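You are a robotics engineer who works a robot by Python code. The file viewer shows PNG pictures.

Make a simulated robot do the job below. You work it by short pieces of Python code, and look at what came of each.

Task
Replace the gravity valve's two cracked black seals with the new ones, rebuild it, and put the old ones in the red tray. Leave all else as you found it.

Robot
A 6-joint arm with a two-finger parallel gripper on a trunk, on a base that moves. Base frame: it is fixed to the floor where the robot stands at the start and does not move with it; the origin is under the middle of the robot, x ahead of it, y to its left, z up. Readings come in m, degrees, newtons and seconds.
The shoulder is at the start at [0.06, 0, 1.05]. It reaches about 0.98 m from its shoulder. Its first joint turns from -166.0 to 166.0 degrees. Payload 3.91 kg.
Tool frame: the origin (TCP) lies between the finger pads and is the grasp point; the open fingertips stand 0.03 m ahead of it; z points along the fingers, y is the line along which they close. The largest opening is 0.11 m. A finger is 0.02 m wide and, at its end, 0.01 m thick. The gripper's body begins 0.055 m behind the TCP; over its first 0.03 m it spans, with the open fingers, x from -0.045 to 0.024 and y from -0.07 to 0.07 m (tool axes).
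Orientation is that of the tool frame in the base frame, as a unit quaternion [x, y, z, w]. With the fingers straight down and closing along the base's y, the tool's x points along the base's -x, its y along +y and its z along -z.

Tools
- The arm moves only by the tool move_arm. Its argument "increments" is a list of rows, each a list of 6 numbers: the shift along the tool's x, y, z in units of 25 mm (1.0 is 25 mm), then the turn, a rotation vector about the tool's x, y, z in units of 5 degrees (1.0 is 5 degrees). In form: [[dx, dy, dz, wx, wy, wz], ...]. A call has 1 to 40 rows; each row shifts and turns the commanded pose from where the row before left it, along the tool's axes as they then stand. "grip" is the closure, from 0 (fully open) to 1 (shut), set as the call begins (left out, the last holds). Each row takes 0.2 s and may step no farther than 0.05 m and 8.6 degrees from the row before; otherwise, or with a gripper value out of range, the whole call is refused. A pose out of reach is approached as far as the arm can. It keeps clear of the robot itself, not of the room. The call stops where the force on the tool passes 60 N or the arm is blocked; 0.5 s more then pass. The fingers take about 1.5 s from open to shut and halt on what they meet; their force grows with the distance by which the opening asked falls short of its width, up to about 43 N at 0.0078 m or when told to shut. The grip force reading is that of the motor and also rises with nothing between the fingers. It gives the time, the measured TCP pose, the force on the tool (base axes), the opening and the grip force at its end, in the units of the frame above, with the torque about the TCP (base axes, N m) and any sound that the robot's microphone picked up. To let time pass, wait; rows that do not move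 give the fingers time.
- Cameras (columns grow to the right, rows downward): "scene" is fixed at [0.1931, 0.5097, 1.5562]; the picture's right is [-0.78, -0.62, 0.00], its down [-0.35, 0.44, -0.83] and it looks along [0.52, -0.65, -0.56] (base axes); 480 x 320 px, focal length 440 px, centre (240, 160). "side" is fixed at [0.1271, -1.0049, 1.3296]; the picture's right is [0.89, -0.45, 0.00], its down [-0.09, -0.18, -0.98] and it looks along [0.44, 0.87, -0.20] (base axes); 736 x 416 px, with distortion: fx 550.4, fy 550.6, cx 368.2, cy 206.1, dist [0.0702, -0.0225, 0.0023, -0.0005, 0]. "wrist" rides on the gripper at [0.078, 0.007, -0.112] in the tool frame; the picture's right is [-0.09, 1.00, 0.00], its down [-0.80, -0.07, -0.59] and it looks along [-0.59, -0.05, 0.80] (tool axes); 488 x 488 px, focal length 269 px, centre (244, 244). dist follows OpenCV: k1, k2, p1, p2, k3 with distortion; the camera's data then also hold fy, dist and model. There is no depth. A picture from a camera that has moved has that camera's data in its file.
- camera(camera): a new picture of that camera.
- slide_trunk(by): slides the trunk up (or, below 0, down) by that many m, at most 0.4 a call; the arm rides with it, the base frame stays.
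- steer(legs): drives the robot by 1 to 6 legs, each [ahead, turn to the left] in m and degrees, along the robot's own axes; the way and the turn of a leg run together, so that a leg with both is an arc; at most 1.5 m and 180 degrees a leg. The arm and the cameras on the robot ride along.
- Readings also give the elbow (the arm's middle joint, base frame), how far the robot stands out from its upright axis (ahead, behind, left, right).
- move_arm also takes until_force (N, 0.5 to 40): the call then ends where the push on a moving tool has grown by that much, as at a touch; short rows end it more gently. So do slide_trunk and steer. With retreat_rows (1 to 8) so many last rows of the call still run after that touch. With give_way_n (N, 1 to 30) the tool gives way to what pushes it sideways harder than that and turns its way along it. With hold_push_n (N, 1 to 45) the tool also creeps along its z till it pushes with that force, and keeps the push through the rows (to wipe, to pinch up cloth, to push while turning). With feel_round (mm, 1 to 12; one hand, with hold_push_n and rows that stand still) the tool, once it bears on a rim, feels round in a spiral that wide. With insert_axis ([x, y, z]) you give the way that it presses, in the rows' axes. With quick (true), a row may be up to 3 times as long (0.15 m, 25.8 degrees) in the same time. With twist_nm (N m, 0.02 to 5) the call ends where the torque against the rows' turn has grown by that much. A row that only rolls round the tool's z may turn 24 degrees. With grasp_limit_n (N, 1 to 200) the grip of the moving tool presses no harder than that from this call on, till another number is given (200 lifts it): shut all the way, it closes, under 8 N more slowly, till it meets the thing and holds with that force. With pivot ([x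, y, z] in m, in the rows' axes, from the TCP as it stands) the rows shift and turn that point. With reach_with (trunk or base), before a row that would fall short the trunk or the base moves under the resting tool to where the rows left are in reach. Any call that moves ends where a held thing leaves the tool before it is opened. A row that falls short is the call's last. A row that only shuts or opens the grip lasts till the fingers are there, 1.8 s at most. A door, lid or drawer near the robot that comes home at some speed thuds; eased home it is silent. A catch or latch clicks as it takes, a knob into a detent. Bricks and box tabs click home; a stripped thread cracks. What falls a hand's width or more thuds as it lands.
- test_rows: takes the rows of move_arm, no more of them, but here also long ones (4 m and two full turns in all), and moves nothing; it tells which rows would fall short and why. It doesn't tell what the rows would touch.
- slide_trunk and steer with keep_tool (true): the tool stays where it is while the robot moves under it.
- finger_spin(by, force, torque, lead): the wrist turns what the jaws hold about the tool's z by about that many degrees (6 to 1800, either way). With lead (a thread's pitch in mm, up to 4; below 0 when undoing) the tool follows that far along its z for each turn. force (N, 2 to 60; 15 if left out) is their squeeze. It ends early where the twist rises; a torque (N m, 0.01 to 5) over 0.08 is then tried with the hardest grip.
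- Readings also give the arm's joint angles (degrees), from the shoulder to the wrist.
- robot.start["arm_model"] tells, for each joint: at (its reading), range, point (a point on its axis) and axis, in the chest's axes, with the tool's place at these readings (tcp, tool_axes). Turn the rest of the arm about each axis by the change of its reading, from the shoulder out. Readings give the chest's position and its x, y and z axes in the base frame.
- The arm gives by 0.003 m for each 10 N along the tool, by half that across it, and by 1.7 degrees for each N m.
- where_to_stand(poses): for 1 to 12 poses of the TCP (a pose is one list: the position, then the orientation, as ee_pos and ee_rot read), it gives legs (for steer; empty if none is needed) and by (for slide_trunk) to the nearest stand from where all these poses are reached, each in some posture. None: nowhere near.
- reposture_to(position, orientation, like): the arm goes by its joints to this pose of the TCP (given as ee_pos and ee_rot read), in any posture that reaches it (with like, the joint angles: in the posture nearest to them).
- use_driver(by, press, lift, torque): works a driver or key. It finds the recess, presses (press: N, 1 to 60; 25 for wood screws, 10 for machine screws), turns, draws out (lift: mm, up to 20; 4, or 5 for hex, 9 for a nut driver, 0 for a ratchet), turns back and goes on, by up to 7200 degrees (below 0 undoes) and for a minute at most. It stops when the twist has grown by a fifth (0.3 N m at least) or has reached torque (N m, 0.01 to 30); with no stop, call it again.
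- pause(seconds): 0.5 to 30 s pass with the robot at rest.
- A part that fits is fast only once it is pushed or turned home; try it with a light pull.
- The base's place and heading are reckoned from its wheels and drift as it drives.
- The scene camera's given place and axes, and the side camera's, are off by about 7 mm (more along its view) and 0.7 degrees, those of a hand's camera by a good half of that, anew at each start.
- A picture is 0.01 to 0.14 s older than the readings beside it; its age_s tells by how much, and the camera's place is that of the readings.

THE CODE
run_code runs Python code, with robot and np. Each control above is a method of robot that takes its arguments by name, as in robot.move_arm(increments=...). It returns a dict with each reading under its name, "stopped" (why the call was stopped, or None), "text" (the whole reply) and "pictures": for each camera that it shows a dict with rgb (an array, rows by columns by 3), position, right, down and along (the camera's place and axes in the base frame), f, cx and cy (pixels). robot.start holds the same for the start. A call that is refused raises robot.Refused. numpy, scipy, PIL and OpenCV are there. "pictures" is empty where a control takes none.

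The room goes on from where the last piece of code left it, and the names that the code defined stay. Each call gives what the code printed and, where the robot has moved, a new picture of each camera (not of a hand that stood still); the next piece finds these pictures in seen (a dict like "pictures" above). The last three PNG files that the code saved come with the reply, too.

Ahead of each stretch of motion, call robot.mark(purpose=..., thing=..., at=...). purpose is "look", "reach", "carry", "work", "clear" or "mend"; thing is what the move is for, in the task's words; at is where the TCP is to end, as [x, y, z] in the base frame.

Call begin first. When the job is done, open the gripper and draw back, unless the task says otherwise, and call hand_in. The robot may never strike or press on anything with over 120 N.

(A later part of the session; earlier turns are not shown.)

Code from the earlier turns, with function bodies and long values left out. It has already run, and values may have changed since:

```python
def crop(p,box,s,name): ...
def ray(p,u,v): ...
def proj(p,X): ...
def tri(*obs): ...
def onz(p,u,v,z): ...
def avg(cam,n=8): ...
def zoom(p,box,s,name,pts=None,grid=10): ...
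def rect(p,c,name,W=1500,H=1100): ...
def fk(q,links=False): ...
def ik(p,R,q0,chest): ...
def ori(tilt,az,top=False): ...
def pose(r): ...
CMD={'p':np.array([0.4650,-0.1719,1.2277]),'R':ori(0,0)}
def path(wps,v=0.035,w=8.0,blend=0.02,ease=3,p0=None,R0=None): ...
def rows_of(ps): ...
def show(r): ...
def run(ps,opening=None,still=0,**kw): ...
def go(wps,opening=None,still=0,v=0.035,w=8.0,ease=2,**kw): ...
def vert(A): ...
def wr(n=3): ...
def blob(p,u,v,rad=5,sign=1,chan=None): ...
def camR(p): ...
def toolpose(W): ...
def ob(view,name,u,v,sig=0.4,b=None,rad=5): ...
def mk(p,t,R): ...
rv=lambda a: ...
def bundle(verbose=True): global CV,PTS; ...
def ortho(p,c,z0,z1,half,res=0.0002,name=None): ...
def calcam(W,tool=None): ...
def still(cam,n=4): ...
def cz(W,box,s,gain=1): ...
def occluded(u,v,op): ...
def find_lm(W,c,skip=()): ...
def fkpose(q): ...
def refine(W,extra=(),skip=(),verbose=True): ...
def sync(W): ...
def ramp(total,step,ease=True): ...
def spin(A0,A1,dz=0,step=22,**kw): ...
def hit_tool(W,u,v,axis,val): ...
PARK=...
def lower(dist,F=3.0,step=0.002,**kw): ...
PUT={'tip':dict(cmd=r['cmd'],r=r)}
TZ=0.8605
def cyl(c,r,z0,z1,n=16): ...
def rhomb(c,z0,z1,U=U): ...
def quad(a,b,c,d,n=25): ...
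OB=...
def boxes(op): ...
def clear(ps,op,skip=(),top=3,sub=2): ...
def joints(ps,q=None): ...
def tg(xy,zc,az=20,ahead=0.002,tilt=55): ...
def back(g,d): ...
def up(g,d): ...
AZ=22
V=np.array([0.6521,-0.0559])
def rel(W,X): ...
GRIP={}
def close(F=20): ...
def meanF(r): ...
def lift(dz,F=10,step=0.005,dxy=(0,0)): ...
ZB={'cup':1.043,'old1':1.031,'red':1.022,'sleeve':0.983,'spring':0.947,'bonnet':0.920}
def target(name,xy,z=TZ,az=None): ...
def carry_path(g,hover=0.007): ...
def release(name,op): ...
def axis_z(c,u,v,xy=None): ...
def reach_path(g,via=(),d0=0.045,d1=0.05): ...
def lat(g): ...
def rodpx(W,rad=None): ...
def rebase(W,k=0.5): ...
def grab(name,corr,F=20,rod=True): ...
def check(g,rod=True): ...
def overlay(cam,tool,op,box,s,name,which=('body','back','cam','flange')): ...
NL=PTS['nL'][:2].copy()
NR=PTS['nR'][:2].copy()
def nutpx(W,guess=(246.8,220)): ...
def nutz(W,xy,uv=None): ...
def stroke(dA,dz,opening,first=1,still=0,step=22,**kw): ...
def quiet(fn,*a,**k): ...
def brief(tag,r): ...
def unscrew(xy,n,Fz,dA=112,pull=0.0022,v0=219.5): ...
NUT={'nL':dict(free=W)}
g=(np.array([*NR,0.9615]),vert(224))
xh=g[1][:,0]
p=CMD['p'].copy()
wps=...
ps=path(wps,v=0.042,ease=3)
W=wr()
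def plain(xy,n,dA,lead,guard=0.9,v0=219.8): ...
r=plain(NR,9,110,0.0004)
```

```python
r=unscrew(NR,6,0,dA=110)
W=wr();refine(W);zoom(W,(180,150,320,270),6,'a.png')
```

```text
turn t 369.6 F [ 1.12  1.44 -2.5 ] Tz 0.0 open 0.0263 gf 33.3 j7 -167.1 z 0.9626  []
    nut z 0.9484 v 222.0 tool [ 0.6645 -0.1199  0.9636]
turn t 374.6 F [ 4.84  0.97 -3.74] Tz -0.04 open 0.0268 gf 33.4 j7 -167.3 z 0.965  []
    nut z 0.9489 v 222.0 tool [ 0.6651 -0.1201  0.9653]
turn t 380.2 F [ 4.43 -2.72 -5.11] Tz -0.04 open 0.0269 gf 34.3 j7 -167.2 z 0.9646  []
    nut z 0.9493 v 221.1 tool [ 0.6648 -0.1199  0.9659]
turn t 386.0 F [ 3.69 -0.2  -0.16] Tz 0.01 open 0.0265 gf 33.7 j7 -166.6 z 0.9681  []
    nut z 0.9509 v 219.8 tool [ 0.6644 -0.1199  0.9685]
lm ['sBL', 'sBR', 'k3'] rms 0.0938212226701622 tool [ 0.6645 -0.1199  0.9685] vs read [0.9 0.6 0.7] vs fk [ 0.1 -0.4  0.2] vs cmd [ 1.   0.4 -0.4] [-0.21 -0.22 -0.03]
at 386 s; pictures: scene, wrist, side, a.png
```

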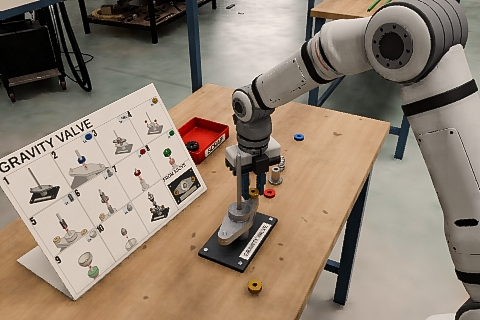

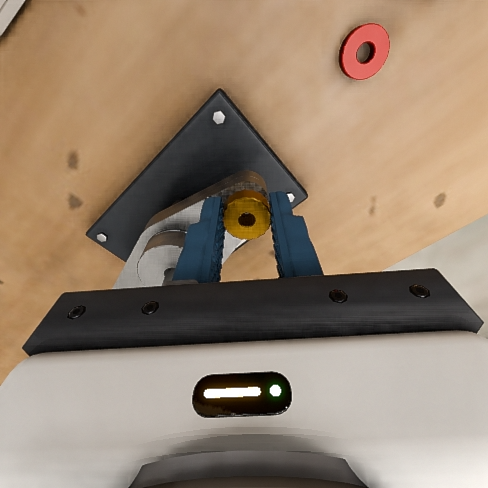

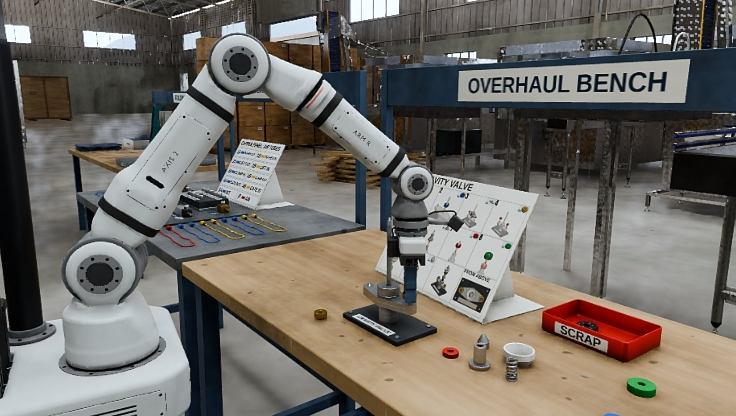

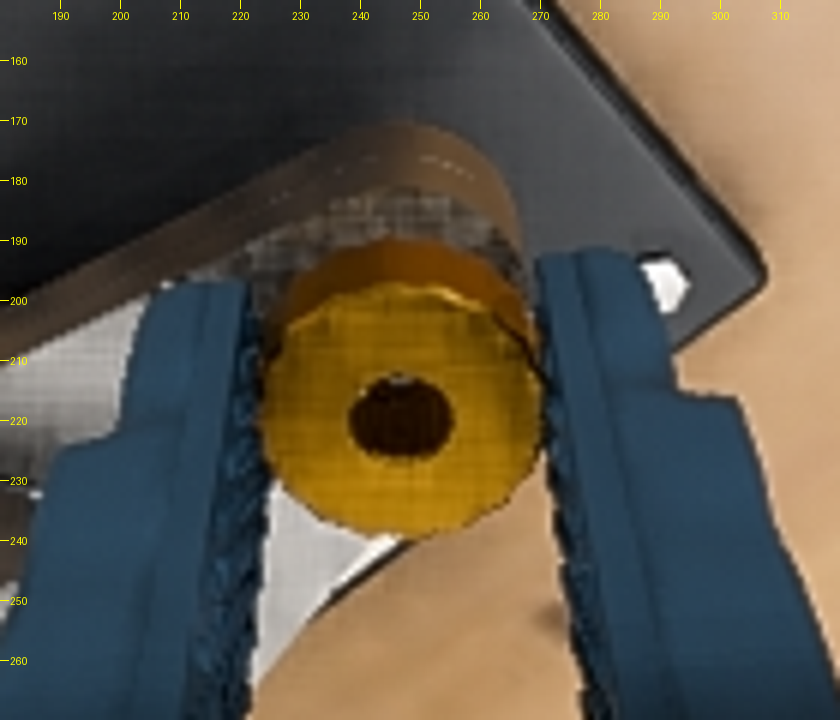

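```python
NUT['nR']=dict(free=W)
PARK['nR']=np.array([0.562,-0.165])
robot.mark(purpose='carry',thing="right brass nut",at=[*PARK['nR'],0.895])
r=lift(0.012,F=6,step=0.004,dxy=(0.0004,0))
assert not r['stopped']
del OB['nR']
p=CMD['p'].copy()
ps=path([(p+[0.0,-0.03,0.006],vert(318),0.02),([0.60,-0.175,0.97],vert(260)),([*PARK['nR'],0.93],vert(210)),([*PARK['nR'],0.903],vert(200),0.02)],v=0.04,ease=3)
clear(ps,0.027,top=4)
r=run(ps)
r=lower(0.016);PUT['nR']=dict(cmd=r['cmd'],r=r)
r=run([],opening=0.042,still=1);W=wr();refine(W);PUT['nR']['W']=W;print(nutpx(W))
OB['nR']=cyl(PARK['nR'],0.0135,TZ,TZ+0.017);rebase(W,0.4)
Dn=still('side');Sn=still('scene')
ortho(Sn,NL,0.89,0.96,0.03,res=0.00008,name='a.png')
ortho(Dn,NR,0.89,0.96,0.03,res=0.00008,name='b.png')
```

```text
t 387.1 p [ 0.6636 -0.1193  0.979 ] dp_mm [-0.3  1.  -1.9] dR [-0.11  0.03 -0.24] F [0.2, -0.4, -1.1] T [0.0, 0.0, -0.02] open 0.0265 gf 32.8 q [12.6, 28.5, 0.0, 99.6, -0.2, 51.8, -166.3] stopped None
   | joints allow a turn about the tool's z of: [340.0, 0.0]
clear [('rod', np.float64(11.1), 'body', 0), ('table_f', np.float64(12.5), 'ftip1', 19), ('bonnet', np.float64(19.1), 'ftip-1', 0), ('flange', np.float64(30.4), 'ftip-1', 6), ('table', np.float64(39.5), 'fing1', 19), ('plate', np.float64(46.2), 'ftip-1', 19)] rows 20
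t 391.5 p [ 0.5619 -0.1645  0.9005] dp_mm [-0.1  0.5 -2.5] dR [0.   0.   0.15] F [0.5, -0.1, -0.1] T [0.01, 0.01, 0.02] open 0.0265 gf 32.7 q [21.3, 26.7, 0.0, 118.9, 0.0, 34.4, -41.3] stopped None
   | joints allow a turn about the tool's z of: [210.0, -130.0]
t 393.4 p [ 0.5631 -0.1647  0.8948] dp_mm [1.1 0.3 7.8] dR [0.   0.   0.15] F [0.0, -0.2, 0.8] T [0.0, -0.02, -0.03] open 0.0265 gf 33.8 q [21.1, 27.6, 0.0, 118.9, 0.0, 33.4, -41.2] stopped stopped in row 7: the force on the tool changed by as much as was asked; the commanded pose now lies on the row's line, as far along as the tool got
   | joints allow a turn about the tool's z of: [210.0, -130.0]
   | stopped in row 7: the force on the tool changed by as much as was asked; the commanded pose now lies on the row's line, as far along as the tool got
   touch z 0.8944
t 393.9 p [ 0.5625 -0.1655  0.8935] dp_mm [ 0.5 -0.5 -0.9] dR [0.   0.   0.15] F [-1.4, 0.3, 0.3] T [-0.02, 0.02, -0.01] open 0.0416 gf 0.2 q [21.2, 27.5, 0.0, 119.1, 0.0, 33.3, -41.2] stopped None
   | mean force: [0.12, 0.06, 0.67]
   | joints allow a turn about the tool's z of: [210.0, -130.0]
lm ['k1', 'k3'] rms 0.04580813478662716 tool [ 0.5616 -0.164   0.8944] vs read [0.4 0.7 0.7] vs fk [-0.3  0.5  0.5] vs cmd [-0.4  1.   0. ] [0.01 0.03 0.1 ]
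(np.float64(246.50048779618166), np.float64(221.24345617132403))
at 394 s; pictures: scene, wrist, side, a.png, b.png
```

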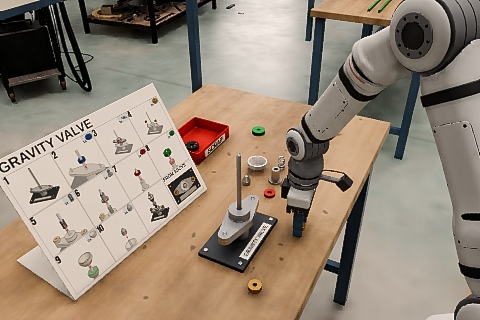

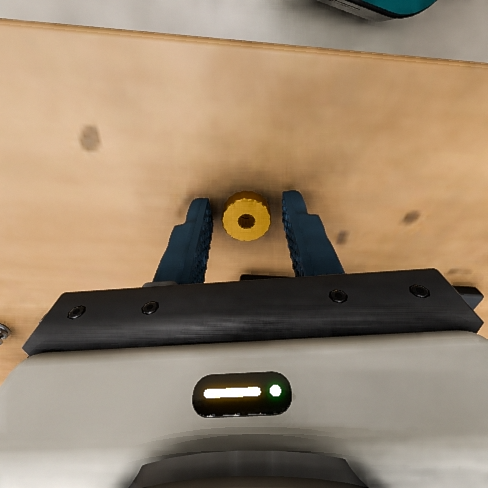

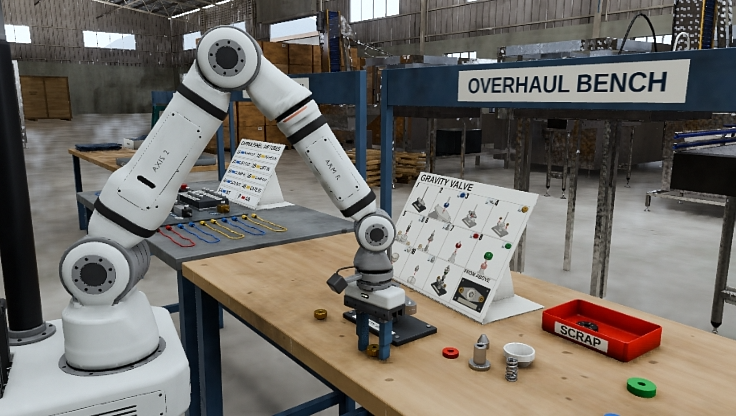

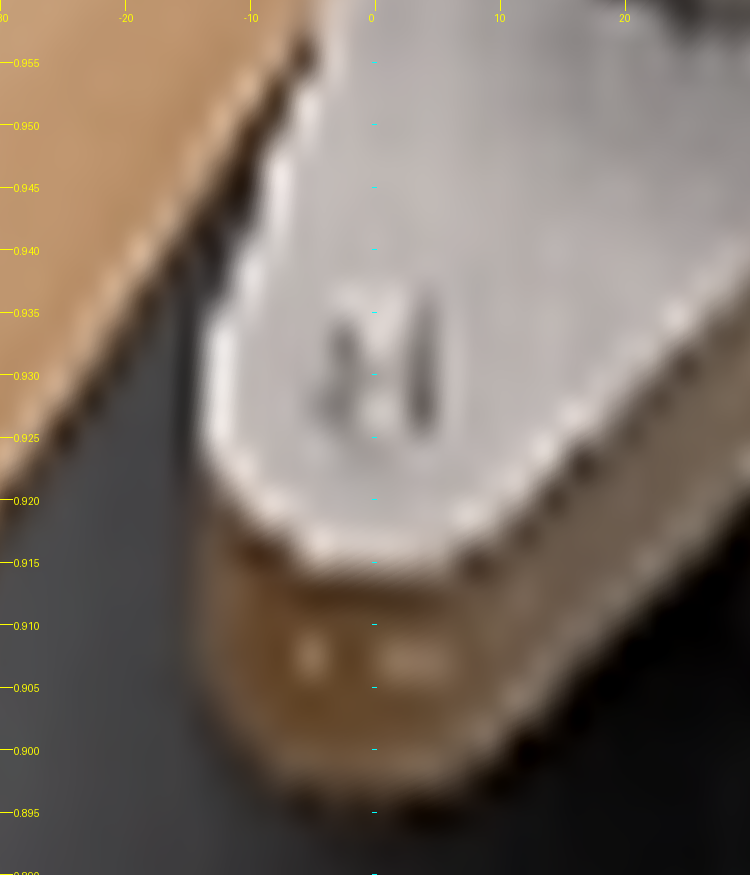

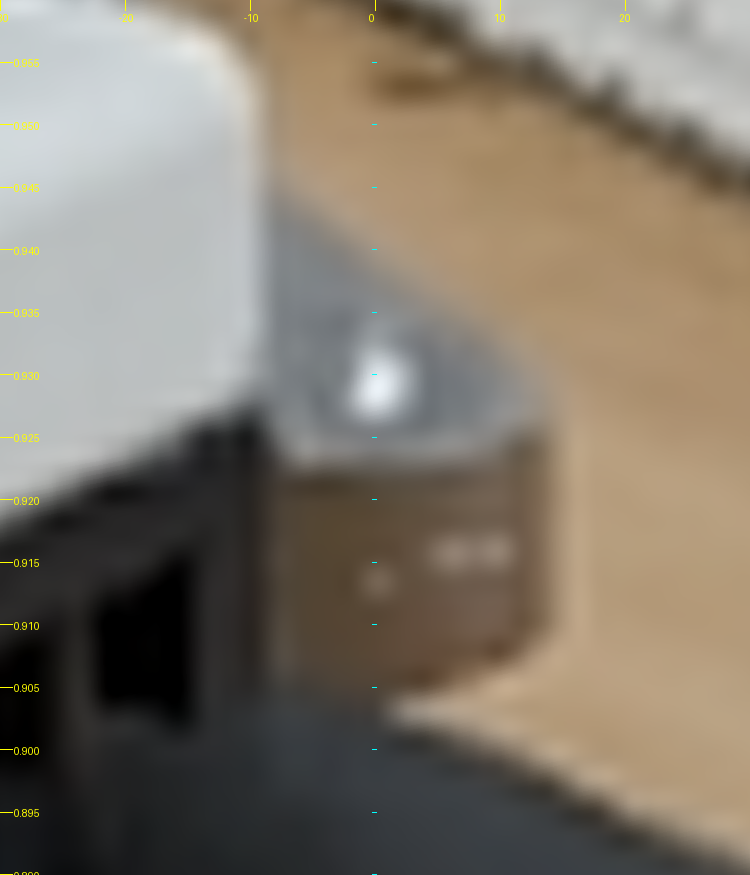

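```python
ZB['bonnet']=0.9187
g=tg(V,0.9310,AZ,0.003,54);p=CMD['p'].copy()
wps=[(p+[0,0,0.035],vert(195),0.018),([0.555,-0.16,0.975],ori(4,130,True)),([0.565,-0.125,1.0],ori(30,60,True)),back(g,0.06),(g[0],g[1],0.02)]
ps=path(wps,v=0.042,ease=3);clear(ps,0.064,top=5);joints(ps);clear(ps[:-5],0.064,top=3)
print(robot.test_rows(increments=rows_of(ps))['text'])
```

```text
clear [('bonnet', np.float64(2.5), 'ftip-1', 30), ('table_f', np.float64(5.6), 'ftip1', 0), ('flange', np.float64(10.5), 'ftip-1', 30), ('nR', np.float64(18.1), 'ftip-1', 0), ('rod', np.float64(27.0), 'ftip-1', 29), ('table', np.float64(32.6), 'fing1', 0), ('plate', np.float64(51.3), 'ftip1', 1)] rows 31
q min [ 20.  14.   0. 114.  -0.  34. -41.] max [ 30.  27.   0. 138. 122.  53.  60.] end [ 20.  23.   0. 135. 122.  39.  24.] maxstep 14.0 err 0.0
clear [('table_f', np.float64(5.6), 'ftip1', 0), ('nR', np.float64(18.1), 'ftip-1', 0), ('table', np.float64(32.6), 'fing1', 0), ('bonnet', np.float64(39.3), 'ftip1', 25), ('rod', np.float64(43.0), 'ftip1', 25)] rows 26
every row is in reach
at 394 s; pictures: scene, wrist, side
```

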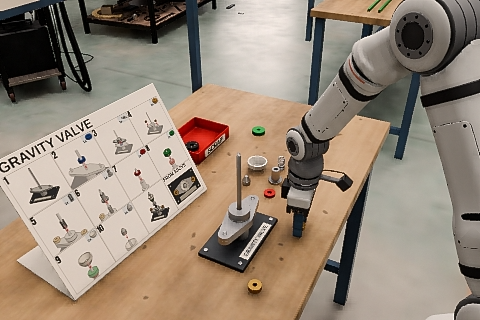

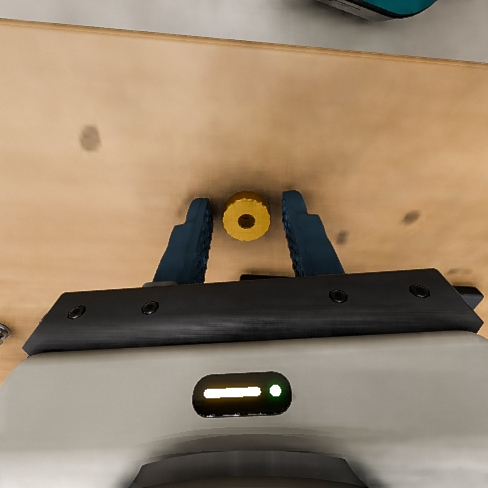

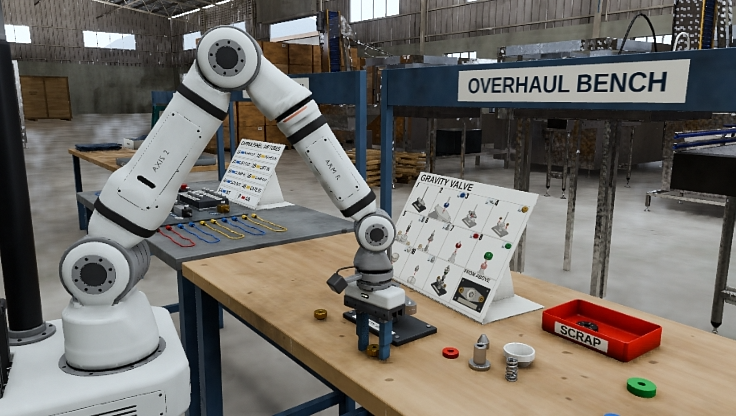

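```python
wps[-1]=(g[0]+[0,0,0.002],g[1],0.02);ps=path(wps,v=0.042,ease=3)
robot.mark(purpose='reach',thing="valve's bonnet",at=list(g[0]))
r=run(ps,opening=0.064)
W,e=check(g);W_bon=W
zoom(W,(90,140,410,290),4.5,'a.png',pts=proj(W['cam'],[[*V,0.9475],[*NL,0.9345],[*NR,0.9345]]))
```

```text
t 400.5 p [ 0.6366 -0.06    0.9565] dp_mm [-0.9  1.8 -1.7] dR [ 0.09  0.   -0.09] F [0.9, 0.4, -1.1] T [0.0, 0.01, -0.01] open 0.0639 gf 0.1 q [19.6, 22.6, 0.0, 134.8, 121.8, 39.2, 23.9] stopped None
   | joints allow a turn about the tool's z of: [140.0, -190.0]
lm ['k4', 'k6'] rms 0.04500526486200904 tool [ 0.6372 -0.0608  0.957 ] vs read [ 0.4 -0.2  0.3] vs fk [0.1 0.3 0.1] vs cmd [-0.3  1.  -1.2] [ 0.12 -0.02 -0.12]
err fwd,left,up mm [0.1 1.1 0.8]
at 400 s; pictures: scene, wrist, side, a.png
```

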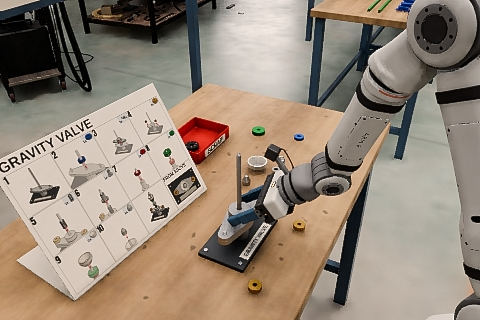

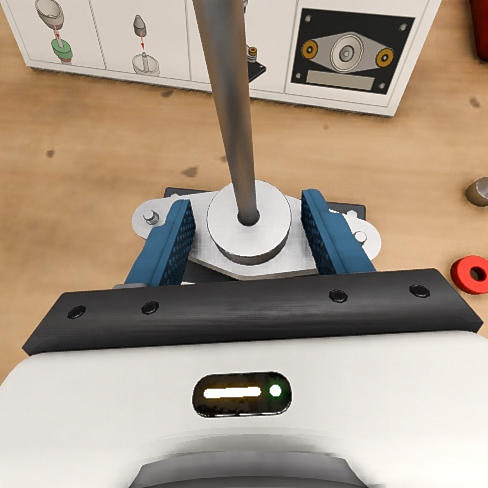

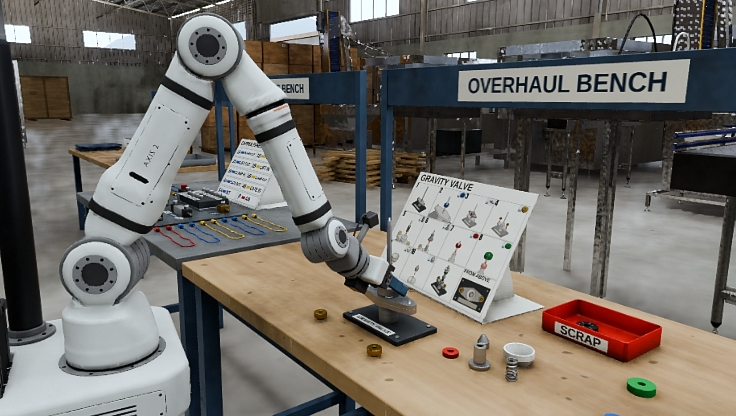

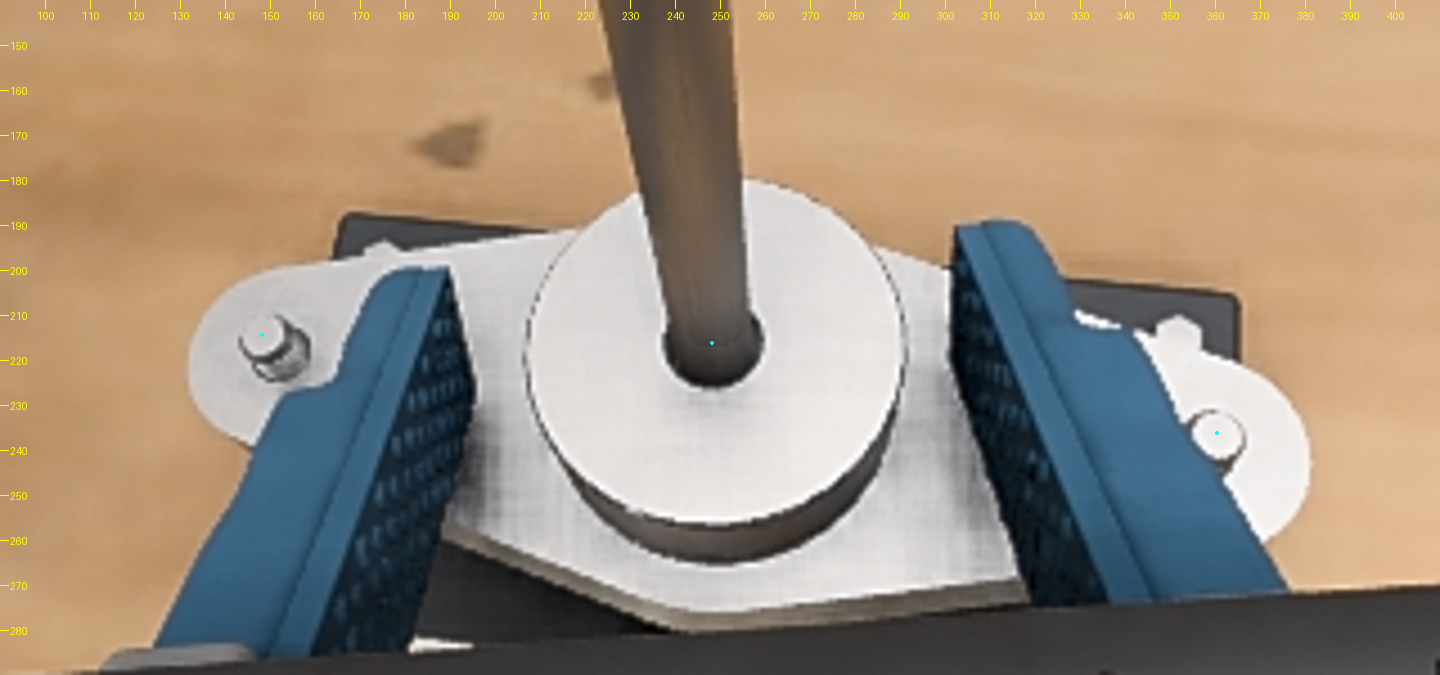

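```python
rebase(W,0.5);f,l=lat(g)
r=grab('bonnet',-(e@l)*l*0.8,F=200)
F=meanF(r)
zoom(GRIP['bonnet']['W'],(90,140,410,290),4.5,'a.png',pts=proj(GRIP['bonnet']['W']['cam'],[[*V,0.9475],[*NL,0.9345],[*NR,0.9345]]))
robot.mark(purpose='carry',thing="valve's bonnet",at=list(CMD['p']+[0,0,0.182]))
r=lift(0.182,F=15,dxy=np.clip(F[:2]*0.00015,-0.001,0.001))
W=wr();refine(W);GRIP['bonnet']['Wup']=W
zoom(W,(90,140,410,290),4.5,'b.png',pts=proj(W['cam'],[PTS['rod']]))
ortho(still('side'),V,0.89,1.15,0.07,name='c.png')
```

```text
t 402.0 p [ 0.6377 -0.0613  0.9576] dp_mm [ 0.   0.8 -0. ] dR [ 0.2  -0.03 -0.02] F [0.3, 0.5, 1.4] T [-0.05, -0.03, -0.01] open 0.0464 gf 43.1 q [19.7, 22.7, 0.0, 134.6, 121.5, 39.2, 24.1] stopped None
   | mean force: [0.31, 0.11, 1.01]
   | joints allow a turn about the tool's z of: [140.0, -190.0]
lm ['k4', 'k6'] rms 0.06935337185639787 tool [ 0.6377 -0.0621  0.9575] vs read [ 0.1  0.1 -0.4] vs fk [-0.3 -0.2  0.6] vs cmd [ 0.  -0.1 -0.1] [ 0.16 -0.01 -0.06]
err fwd,left,up mm [ 0.  -0.4  1.3]
t 409.8 p [ 0.6388 -0.0633  1.1395] dp_mm [ 1.1 -1.2 -0.1] dR [-0.06  0.23 -0.14] F [-0.4, -1.1, -6.5] T [-0.05, 0.07, -0.01] open 0.0464 gf 42.7 q [19.8, 1.2, 0.0, 125.0, 77.4, 33.5, 77.4] stopped None
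   | joints allow a turn about the tool's z of: [90.0, -250.0]
lm ['k4', 'k5', 'k6', 'k7'] rms 0.3757093278498126 tool [ 0.6379 -0.063   1.1401] vs read [-0.5 -0.2 -0.5] vs fk [ 0.3 -0.3  0.3] vs cmd [ 0.2 -0.9  0.5] [-0.01  0.27 -0.09]
at 410 s; pictures: scene, wrist, side, a.png, b.png, c.png
```

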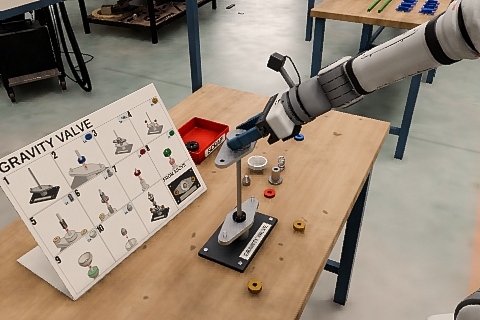

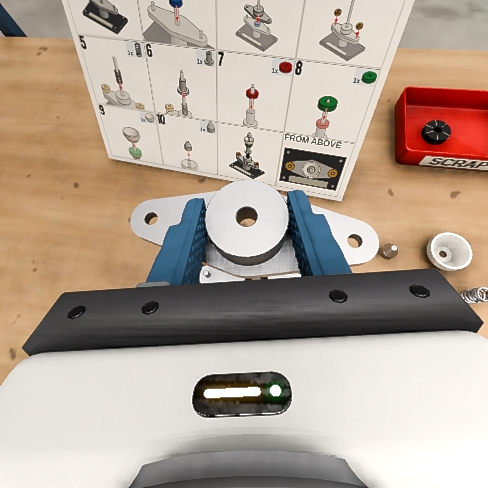

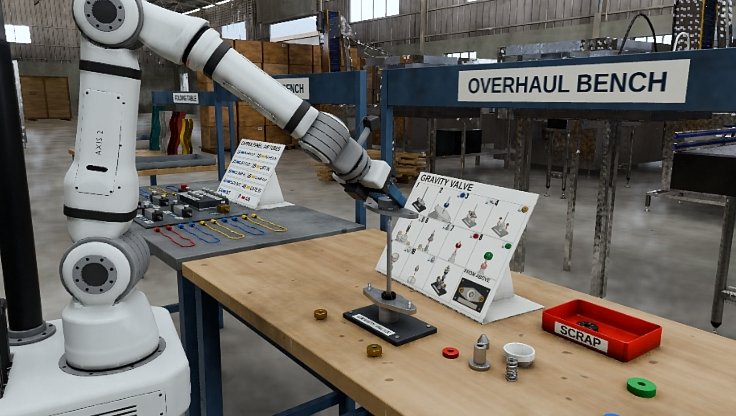

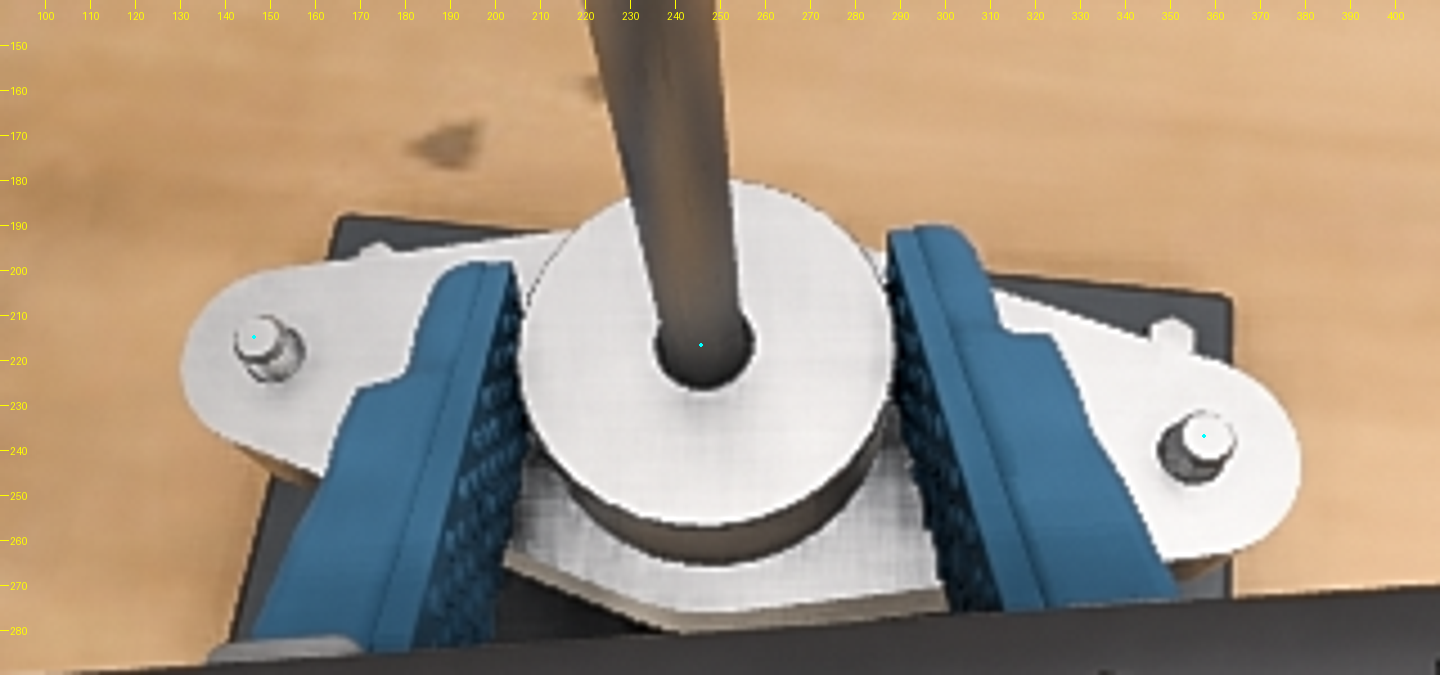

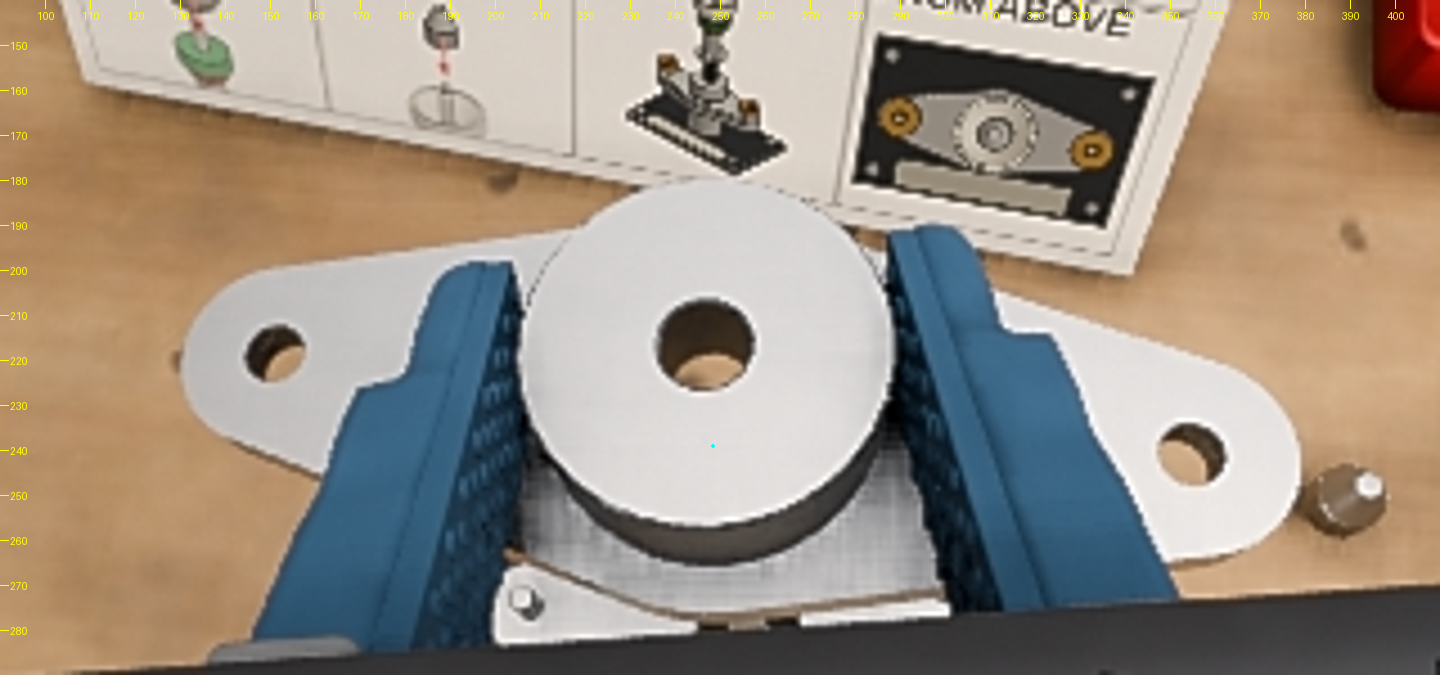

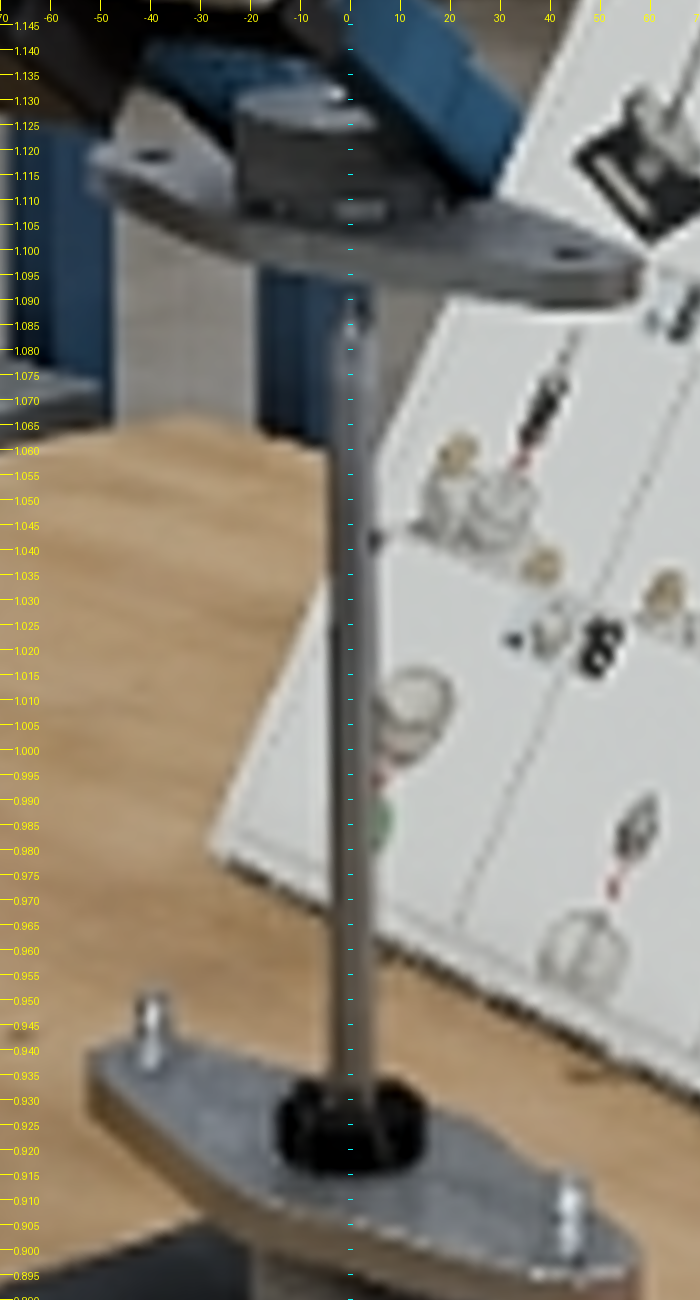

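```python
from scipy.spatial import cKDTree
HB=OB.pop('bonnet');pg,Rg=GRIP['bonnet']['W']['tool'];HB=(HB-pg)@Rg
OB['flange']=rhomb(V,0.91,0.9195);OB['old2']=cyl(V,0.015,0.92,0.930);OB['studs']=np.vstack([cyl(NL,0.004,0.92,0.9345),cyl(NR,0.004,0.92,0.9345)])
def heldclear(ps,H,skip=()):
    out={}
    for on,X in OB.items():
        if on in skip: continue
        T=cKDTree(X);out[on]=min((round(T.query(H@R.T+p)[0].min()*1000,1),i) for i,(p,R) in enumerate(ps))
    print('held',sorted(out.items(),key=lambda a:a[1])[:4])
g=target('bonnet',PARK['bonnet']);p=CMD['p'].copy()
ps=path([(p+[-0.02,-0.025,0.006],None,0.022),(p+[-0.045,-0.11,-0.015],None),(g[0]+[-0.003,0.01,0.06],None),(g[0]+[0,0,0.007],None,0.02)],v=0.036,ease=3)
clear(ps,0.046,top=3);heldclear(ps,HB);joints(ps)
robot.mark(purpose='carry',thing="valve's bonnet",at=list(g[0]))
r=run(ps)
r=lower(0.014,F=7);PUT['bonnet']=dict(cmd=r['cmd'],r=r);PUT['bonnet']['Wh']=wr()
r=run([],opening=0.062,still=1);W=wr();refine(W);PUT['bonnet']['W']=W;print(g[0])
zoom(W,(90,140,410,290),4.5,'a.png')
```

```text
clear [('table_f', np.float64(20.1), 'ftip1', 15), ('rod', np.float64(27.9), 'ftip-1', 1), ('table', np.float64(36.0), 'fing1', 15), ('sleeve', np.float64(72.8), 'ftip1', 15), ('red', np.float64(76.5), 'ftip-1', 15)] rows 16
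held [('rod', (np.float64(11.8), 0)), ('nR', (np.float64(43.8), 13)), ('sleeve', (np.float64(56.2), 15)), ('red', (np.float64(59.5), 14))]
q min [ 20.   0.   0. 116.  75.  34.  33.] max [ 50.  38.   0. 126.  87.  50.  77.] end [ 50.  38.   0. 116.  87.  50.  33.] maxstep 5.0 err 0.0
t 413.5 p [ 0.5959 -0.3026  0.9064] dp_mm [ 0.3 -1.4  0.1] dR [ 0.04  0.25 -0.09] F [0.4, 1.0, -5.9] T [-0.02, 0.08, 0.01] open 0.0464 gf 42.6 q [50.2, 37.8, 0.0, 115.8, 86.9, 50.4, 33.5] stopped None
   | joints allow a turn about the tool's z of: [140.0, -200.0]
t 415.5 p [ 0.5959 -0.3011  0.8976] dp_mm [0.3 0.1 5.3] dR [ 0.09  0.   -0.09] F [0.8, 0.4, -3.0] T [0.09, 0.03, -0.02] open 0.0464 gf 42.7 q [50.1, 39.1, 0.0, 115.8, 88.2, 50.4, 31.8] stopped stopped in row 7: the force on the tool changed by as much as was asked; the commanded pose now lies on the row's line, as far along as the tool got
   | joints allow a turn about the tool's z of: [140.0, -200.0]
   | stopped in row 7: the force on the tool changed by as much as was asked; the commanded pose now lies on the row's line, as far along as the tool got
   touch z 0.8972
t 416.0 p [ 0.596  -0.3012  0.8975] dp_mm [0.4 0.  0.3] dR [ 0.09  0.   -0.09] F [0.1, -0.6, -0.2] T [0.02, 0.02, 0.0] open 0.0616 gf 0.0 q [50.1, 39.1, 0.0, 115.7, 88.2, 50.4, 31.8] stopped None
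   | mean force: [0.08, -0.08, -1.07]
   | joints allow a turn about the tool's z of: [140.0, -200.0]
lm ['sFR'] rms 0.06449183116179476 tool [ 0.5962 -0.3004  0.8984] vs read [-0.2  0.6  0.5] vs fk [-0.2  1.2  1.1] vs cmd [0.6 0.8 1.1] [ 0.1   0.02 -0.09]
[ 0.5956 -0.3012  0.8993]
at 416 s; pictures: scene, wrist, side, a.png
```

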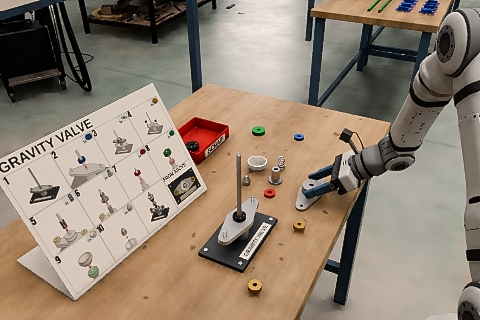

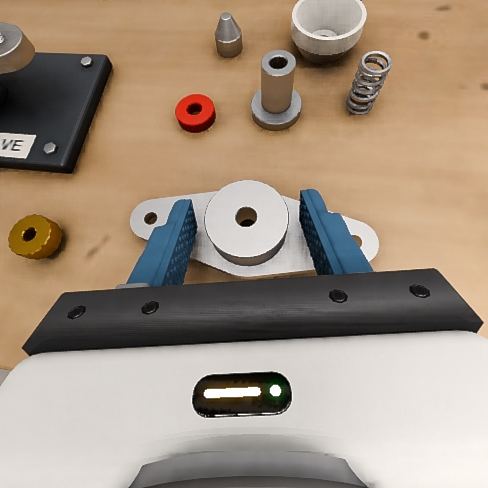

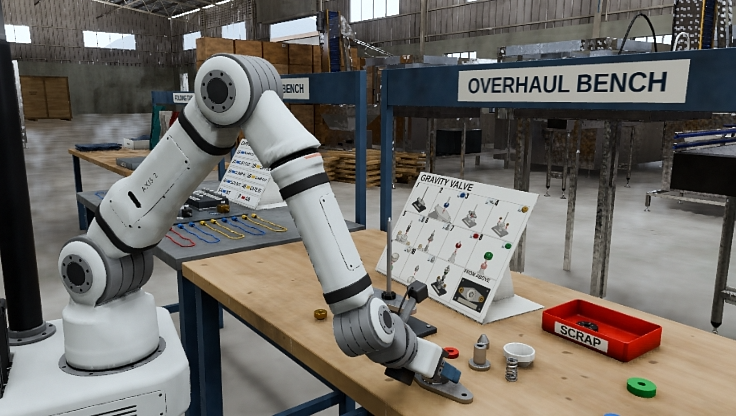

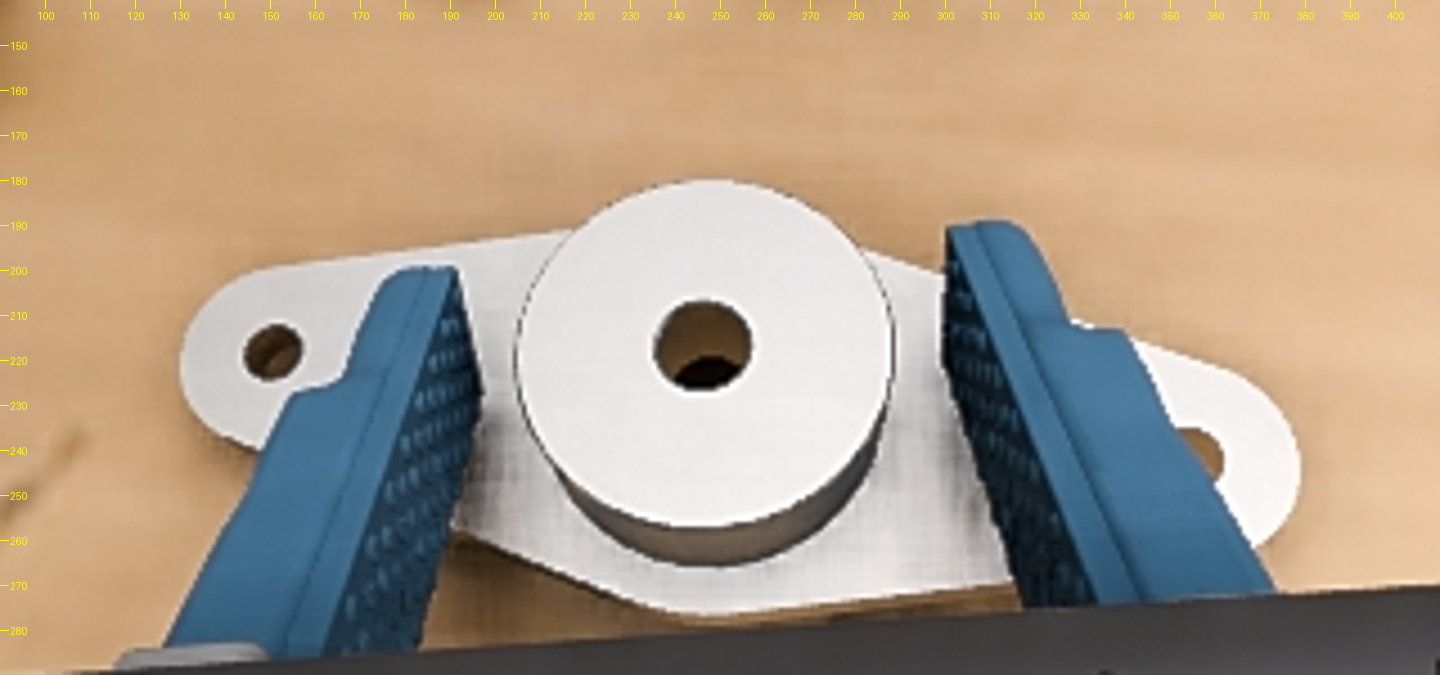

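```python
ZB['bonnet']=0.920;ZB['old2']=0.920
OB['bonnet']=HB@W['tool'][1].T+W['tool'][0];rebase(W,0.4)
g=tg(V,0.9220,AZ,0.001,54)
ps=reach_path((g[0]+[0,0,0.002],g[1]),via=[([0.565,-0.23,0.975],None),([0.58,-0.11,0.99],None)],d0=0.035,d1=0.045);clear(ps,0.048,top=5);joints(ps)
robot.mark(purpose='reach',thing="small cracked black seal",at=list(g[0]))
r=run(ps,opening=0.052)
PTS['stL']=np.array([*NL,0.9343]);PTS['stR']=np.array([*NR,0.9343])
W,e=check(g)
zoom(W,(90,140,410,290),4.5,'a.png',pts=proj(W['cam'],[[*V,0.930],PTS['stL'],PTS['stR']]))
```

```text
clear [('bonnet', np.float64(0.2), 'ftip-1', 1), ('flange', np.float64(4.0), 'ftip1', 13), ('old2', np.float64(9.0), 'ftip1', 12), ('table_f', np.float64(12.8), 'ftip1', 0), ('rod', np.float64(18.8), 'ftip-1', 11), ('studs', np.float64(18.9), 'fing1', 13), ('table', np.float64(28.6), 'fing1', 0)] rows 14
q min [ 20.  17.   0. 116.  85.  40.  22.] max [ 52.  39.   0. 139. 123.  51.  35.] end [ 20.  24.   0. 135. 123.  40.  22.] maxstep 7.0 err 0.0
t 419.3 p [ 0.6344 -0.0639  0.9497] dp_mm [-1.2 -1.4  0.5] dR [ 0.09  0.   -0.09] F [-0.4, -1.6, -0.5] T [-0.01, 0.01, -0.02] open 0.0516 gf 0.1 q [20.0, 23.8, 0.0, 134.9, 122.7, 40.0, 22.3] stopped None
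   | joints allow a turn about the tool's z of: [150.0, -190.0]
lm ['k4', 'k6'] rms 0.07759037762102715 tool [ 0.6357 -0.0634  0.9491] vs read [ 0.4  0.1 -0.4] vs fk [-0.5  0.2  0.2] vs cmd [ 0.1 -0.8 -0.1] [ 0.09  0.01 -0.14]
err fwd,left,up mm [-0.2 -0.8  1.9]
at 419 s; pictures: scene, wrist, side, a.png
```

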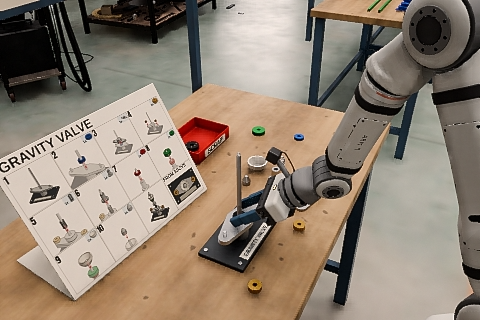

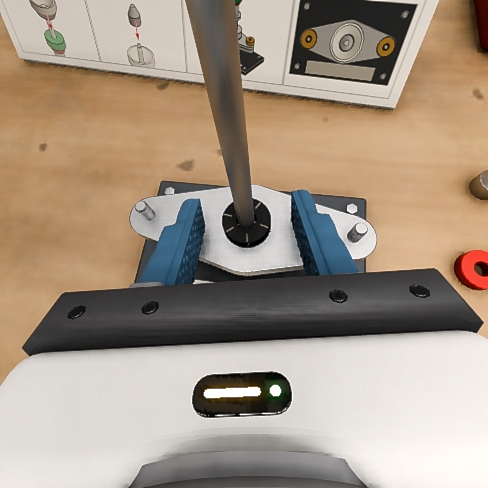

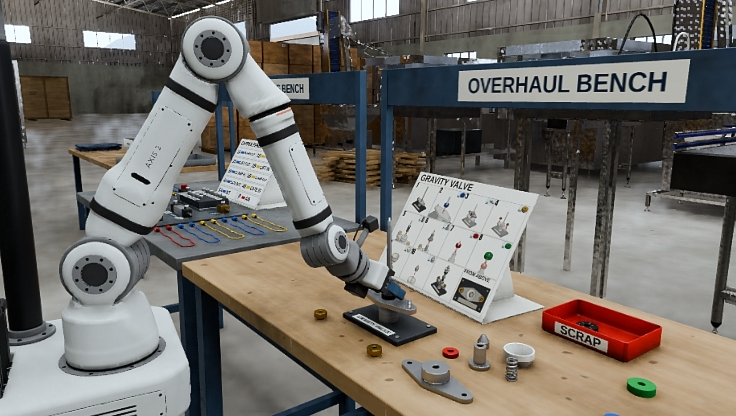

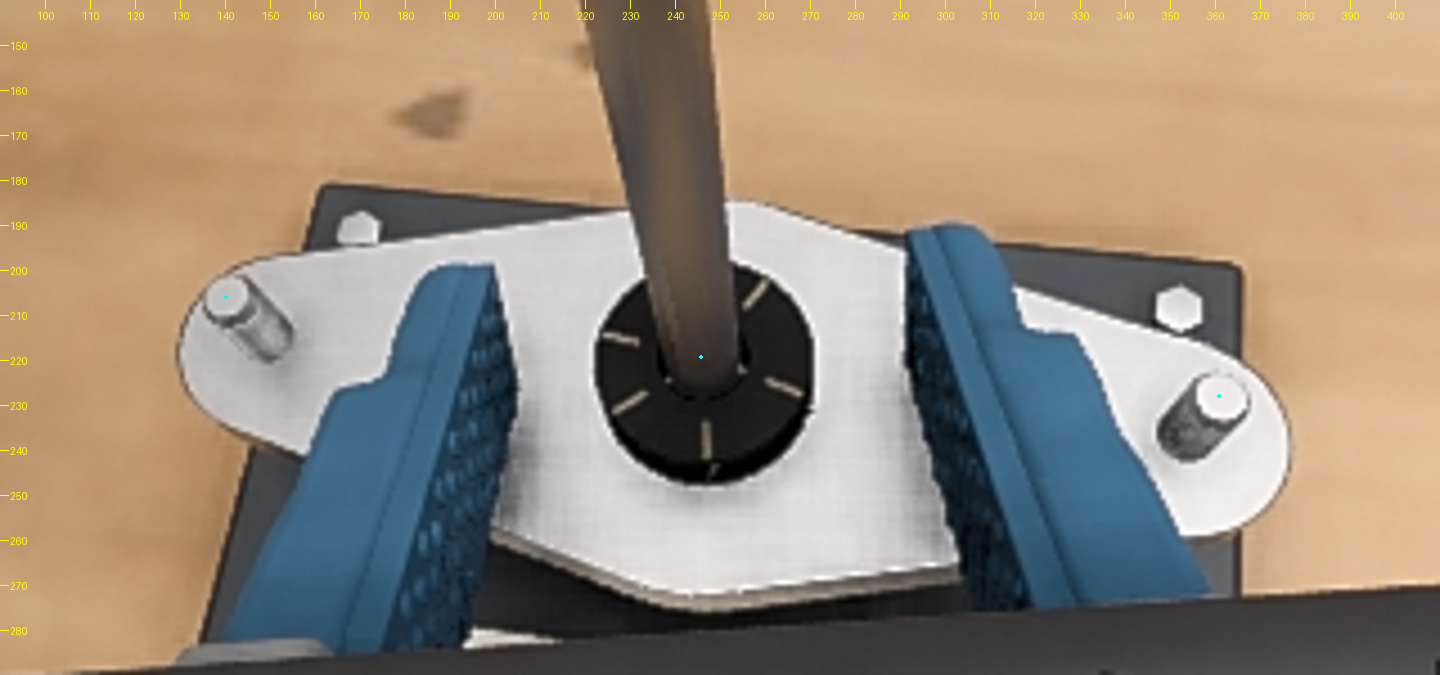

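```python
f,l=lat(g);rebase(W,0.5)
r=grab('old2',-(e@l)*l*0.6+[0,0,-0.0015],F=20)
F=meanF(r)
robot.mark(purpose='carry',thing="small cracked black seal",at=list(CMD['p']+[0,0,0.18]))
r=lift(0.180,F=8,dxy=np.clip(F[:2]*0.00015,-0.001,0.001))
W=wr();refine(W);GRIP['old2']['Wup']=W
zoom(W,(160,130,340,280),6,'a.png',pts=proj(W['cam'],[PTS['rod']]))
zoom(W,(60,0,420,120),4,'b.png')
```

```text
t 420.7 p [ 0.6361 -0.0621  0.9472] dp_mm [ 0.6  0.4 -0.5] dR [ 0.09  0.   -0.09] F [0.6, -0.7, -0.2] T [-0.02, -0.03, 0.0] open 0.0292 gf 6.1 q [19.9, 24.1, 0.0, 135.0, 123.1, 40.2, 21.9] stopped None
   | mean force: [-0.02, -0.14, -0.44]
   | joints allow a turn about the tool's z of: [150.0, -190.0]
lm ['k4', 'k6'] rms 0.05918857274331638 tool [ 0.6358 -0.0629  0.9475] vs read [ 0.  -0.1 -0.1] vs fk [-0.  -0.3  0.8] vs cmd [ 0.3 -0.3 -0.2] [ 0.11 -0.01 -0.2 ]
err fwd,left,up mm [ 0.  -0.3  0.2]
t 428.3 p [ 0.6349 -0.0624  1.1237] dp_mm [-0.6  0.1 -4. ] dR [ 0.19  0.02 -0.04] F [0.0, -0.1, -0.5] T [0.06, -0.04, -0.01] open 0.0285 gf 20.7 q [19.8, 2.4, 0.0, 126.6, 81.7, 33.0, 72.3] stopped None
   | joints allow a turn about the tool's z of: [100.0, -240.0]
lm ['k4', 'k5', 'k6', 'k7'] rms 0.04644172909855142 tool [ 0.6361 -0.0628  1.1241] vs read [ 0.2 -0.3  0.2] vs fk [-0.5 -0.5  0.6] vs cmd [ 0.6 -0.2 -3.6] [ 0.12  0.04 -0.16]
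at 428 s; pictures: scene, wrist, side, a.png, b.png
```

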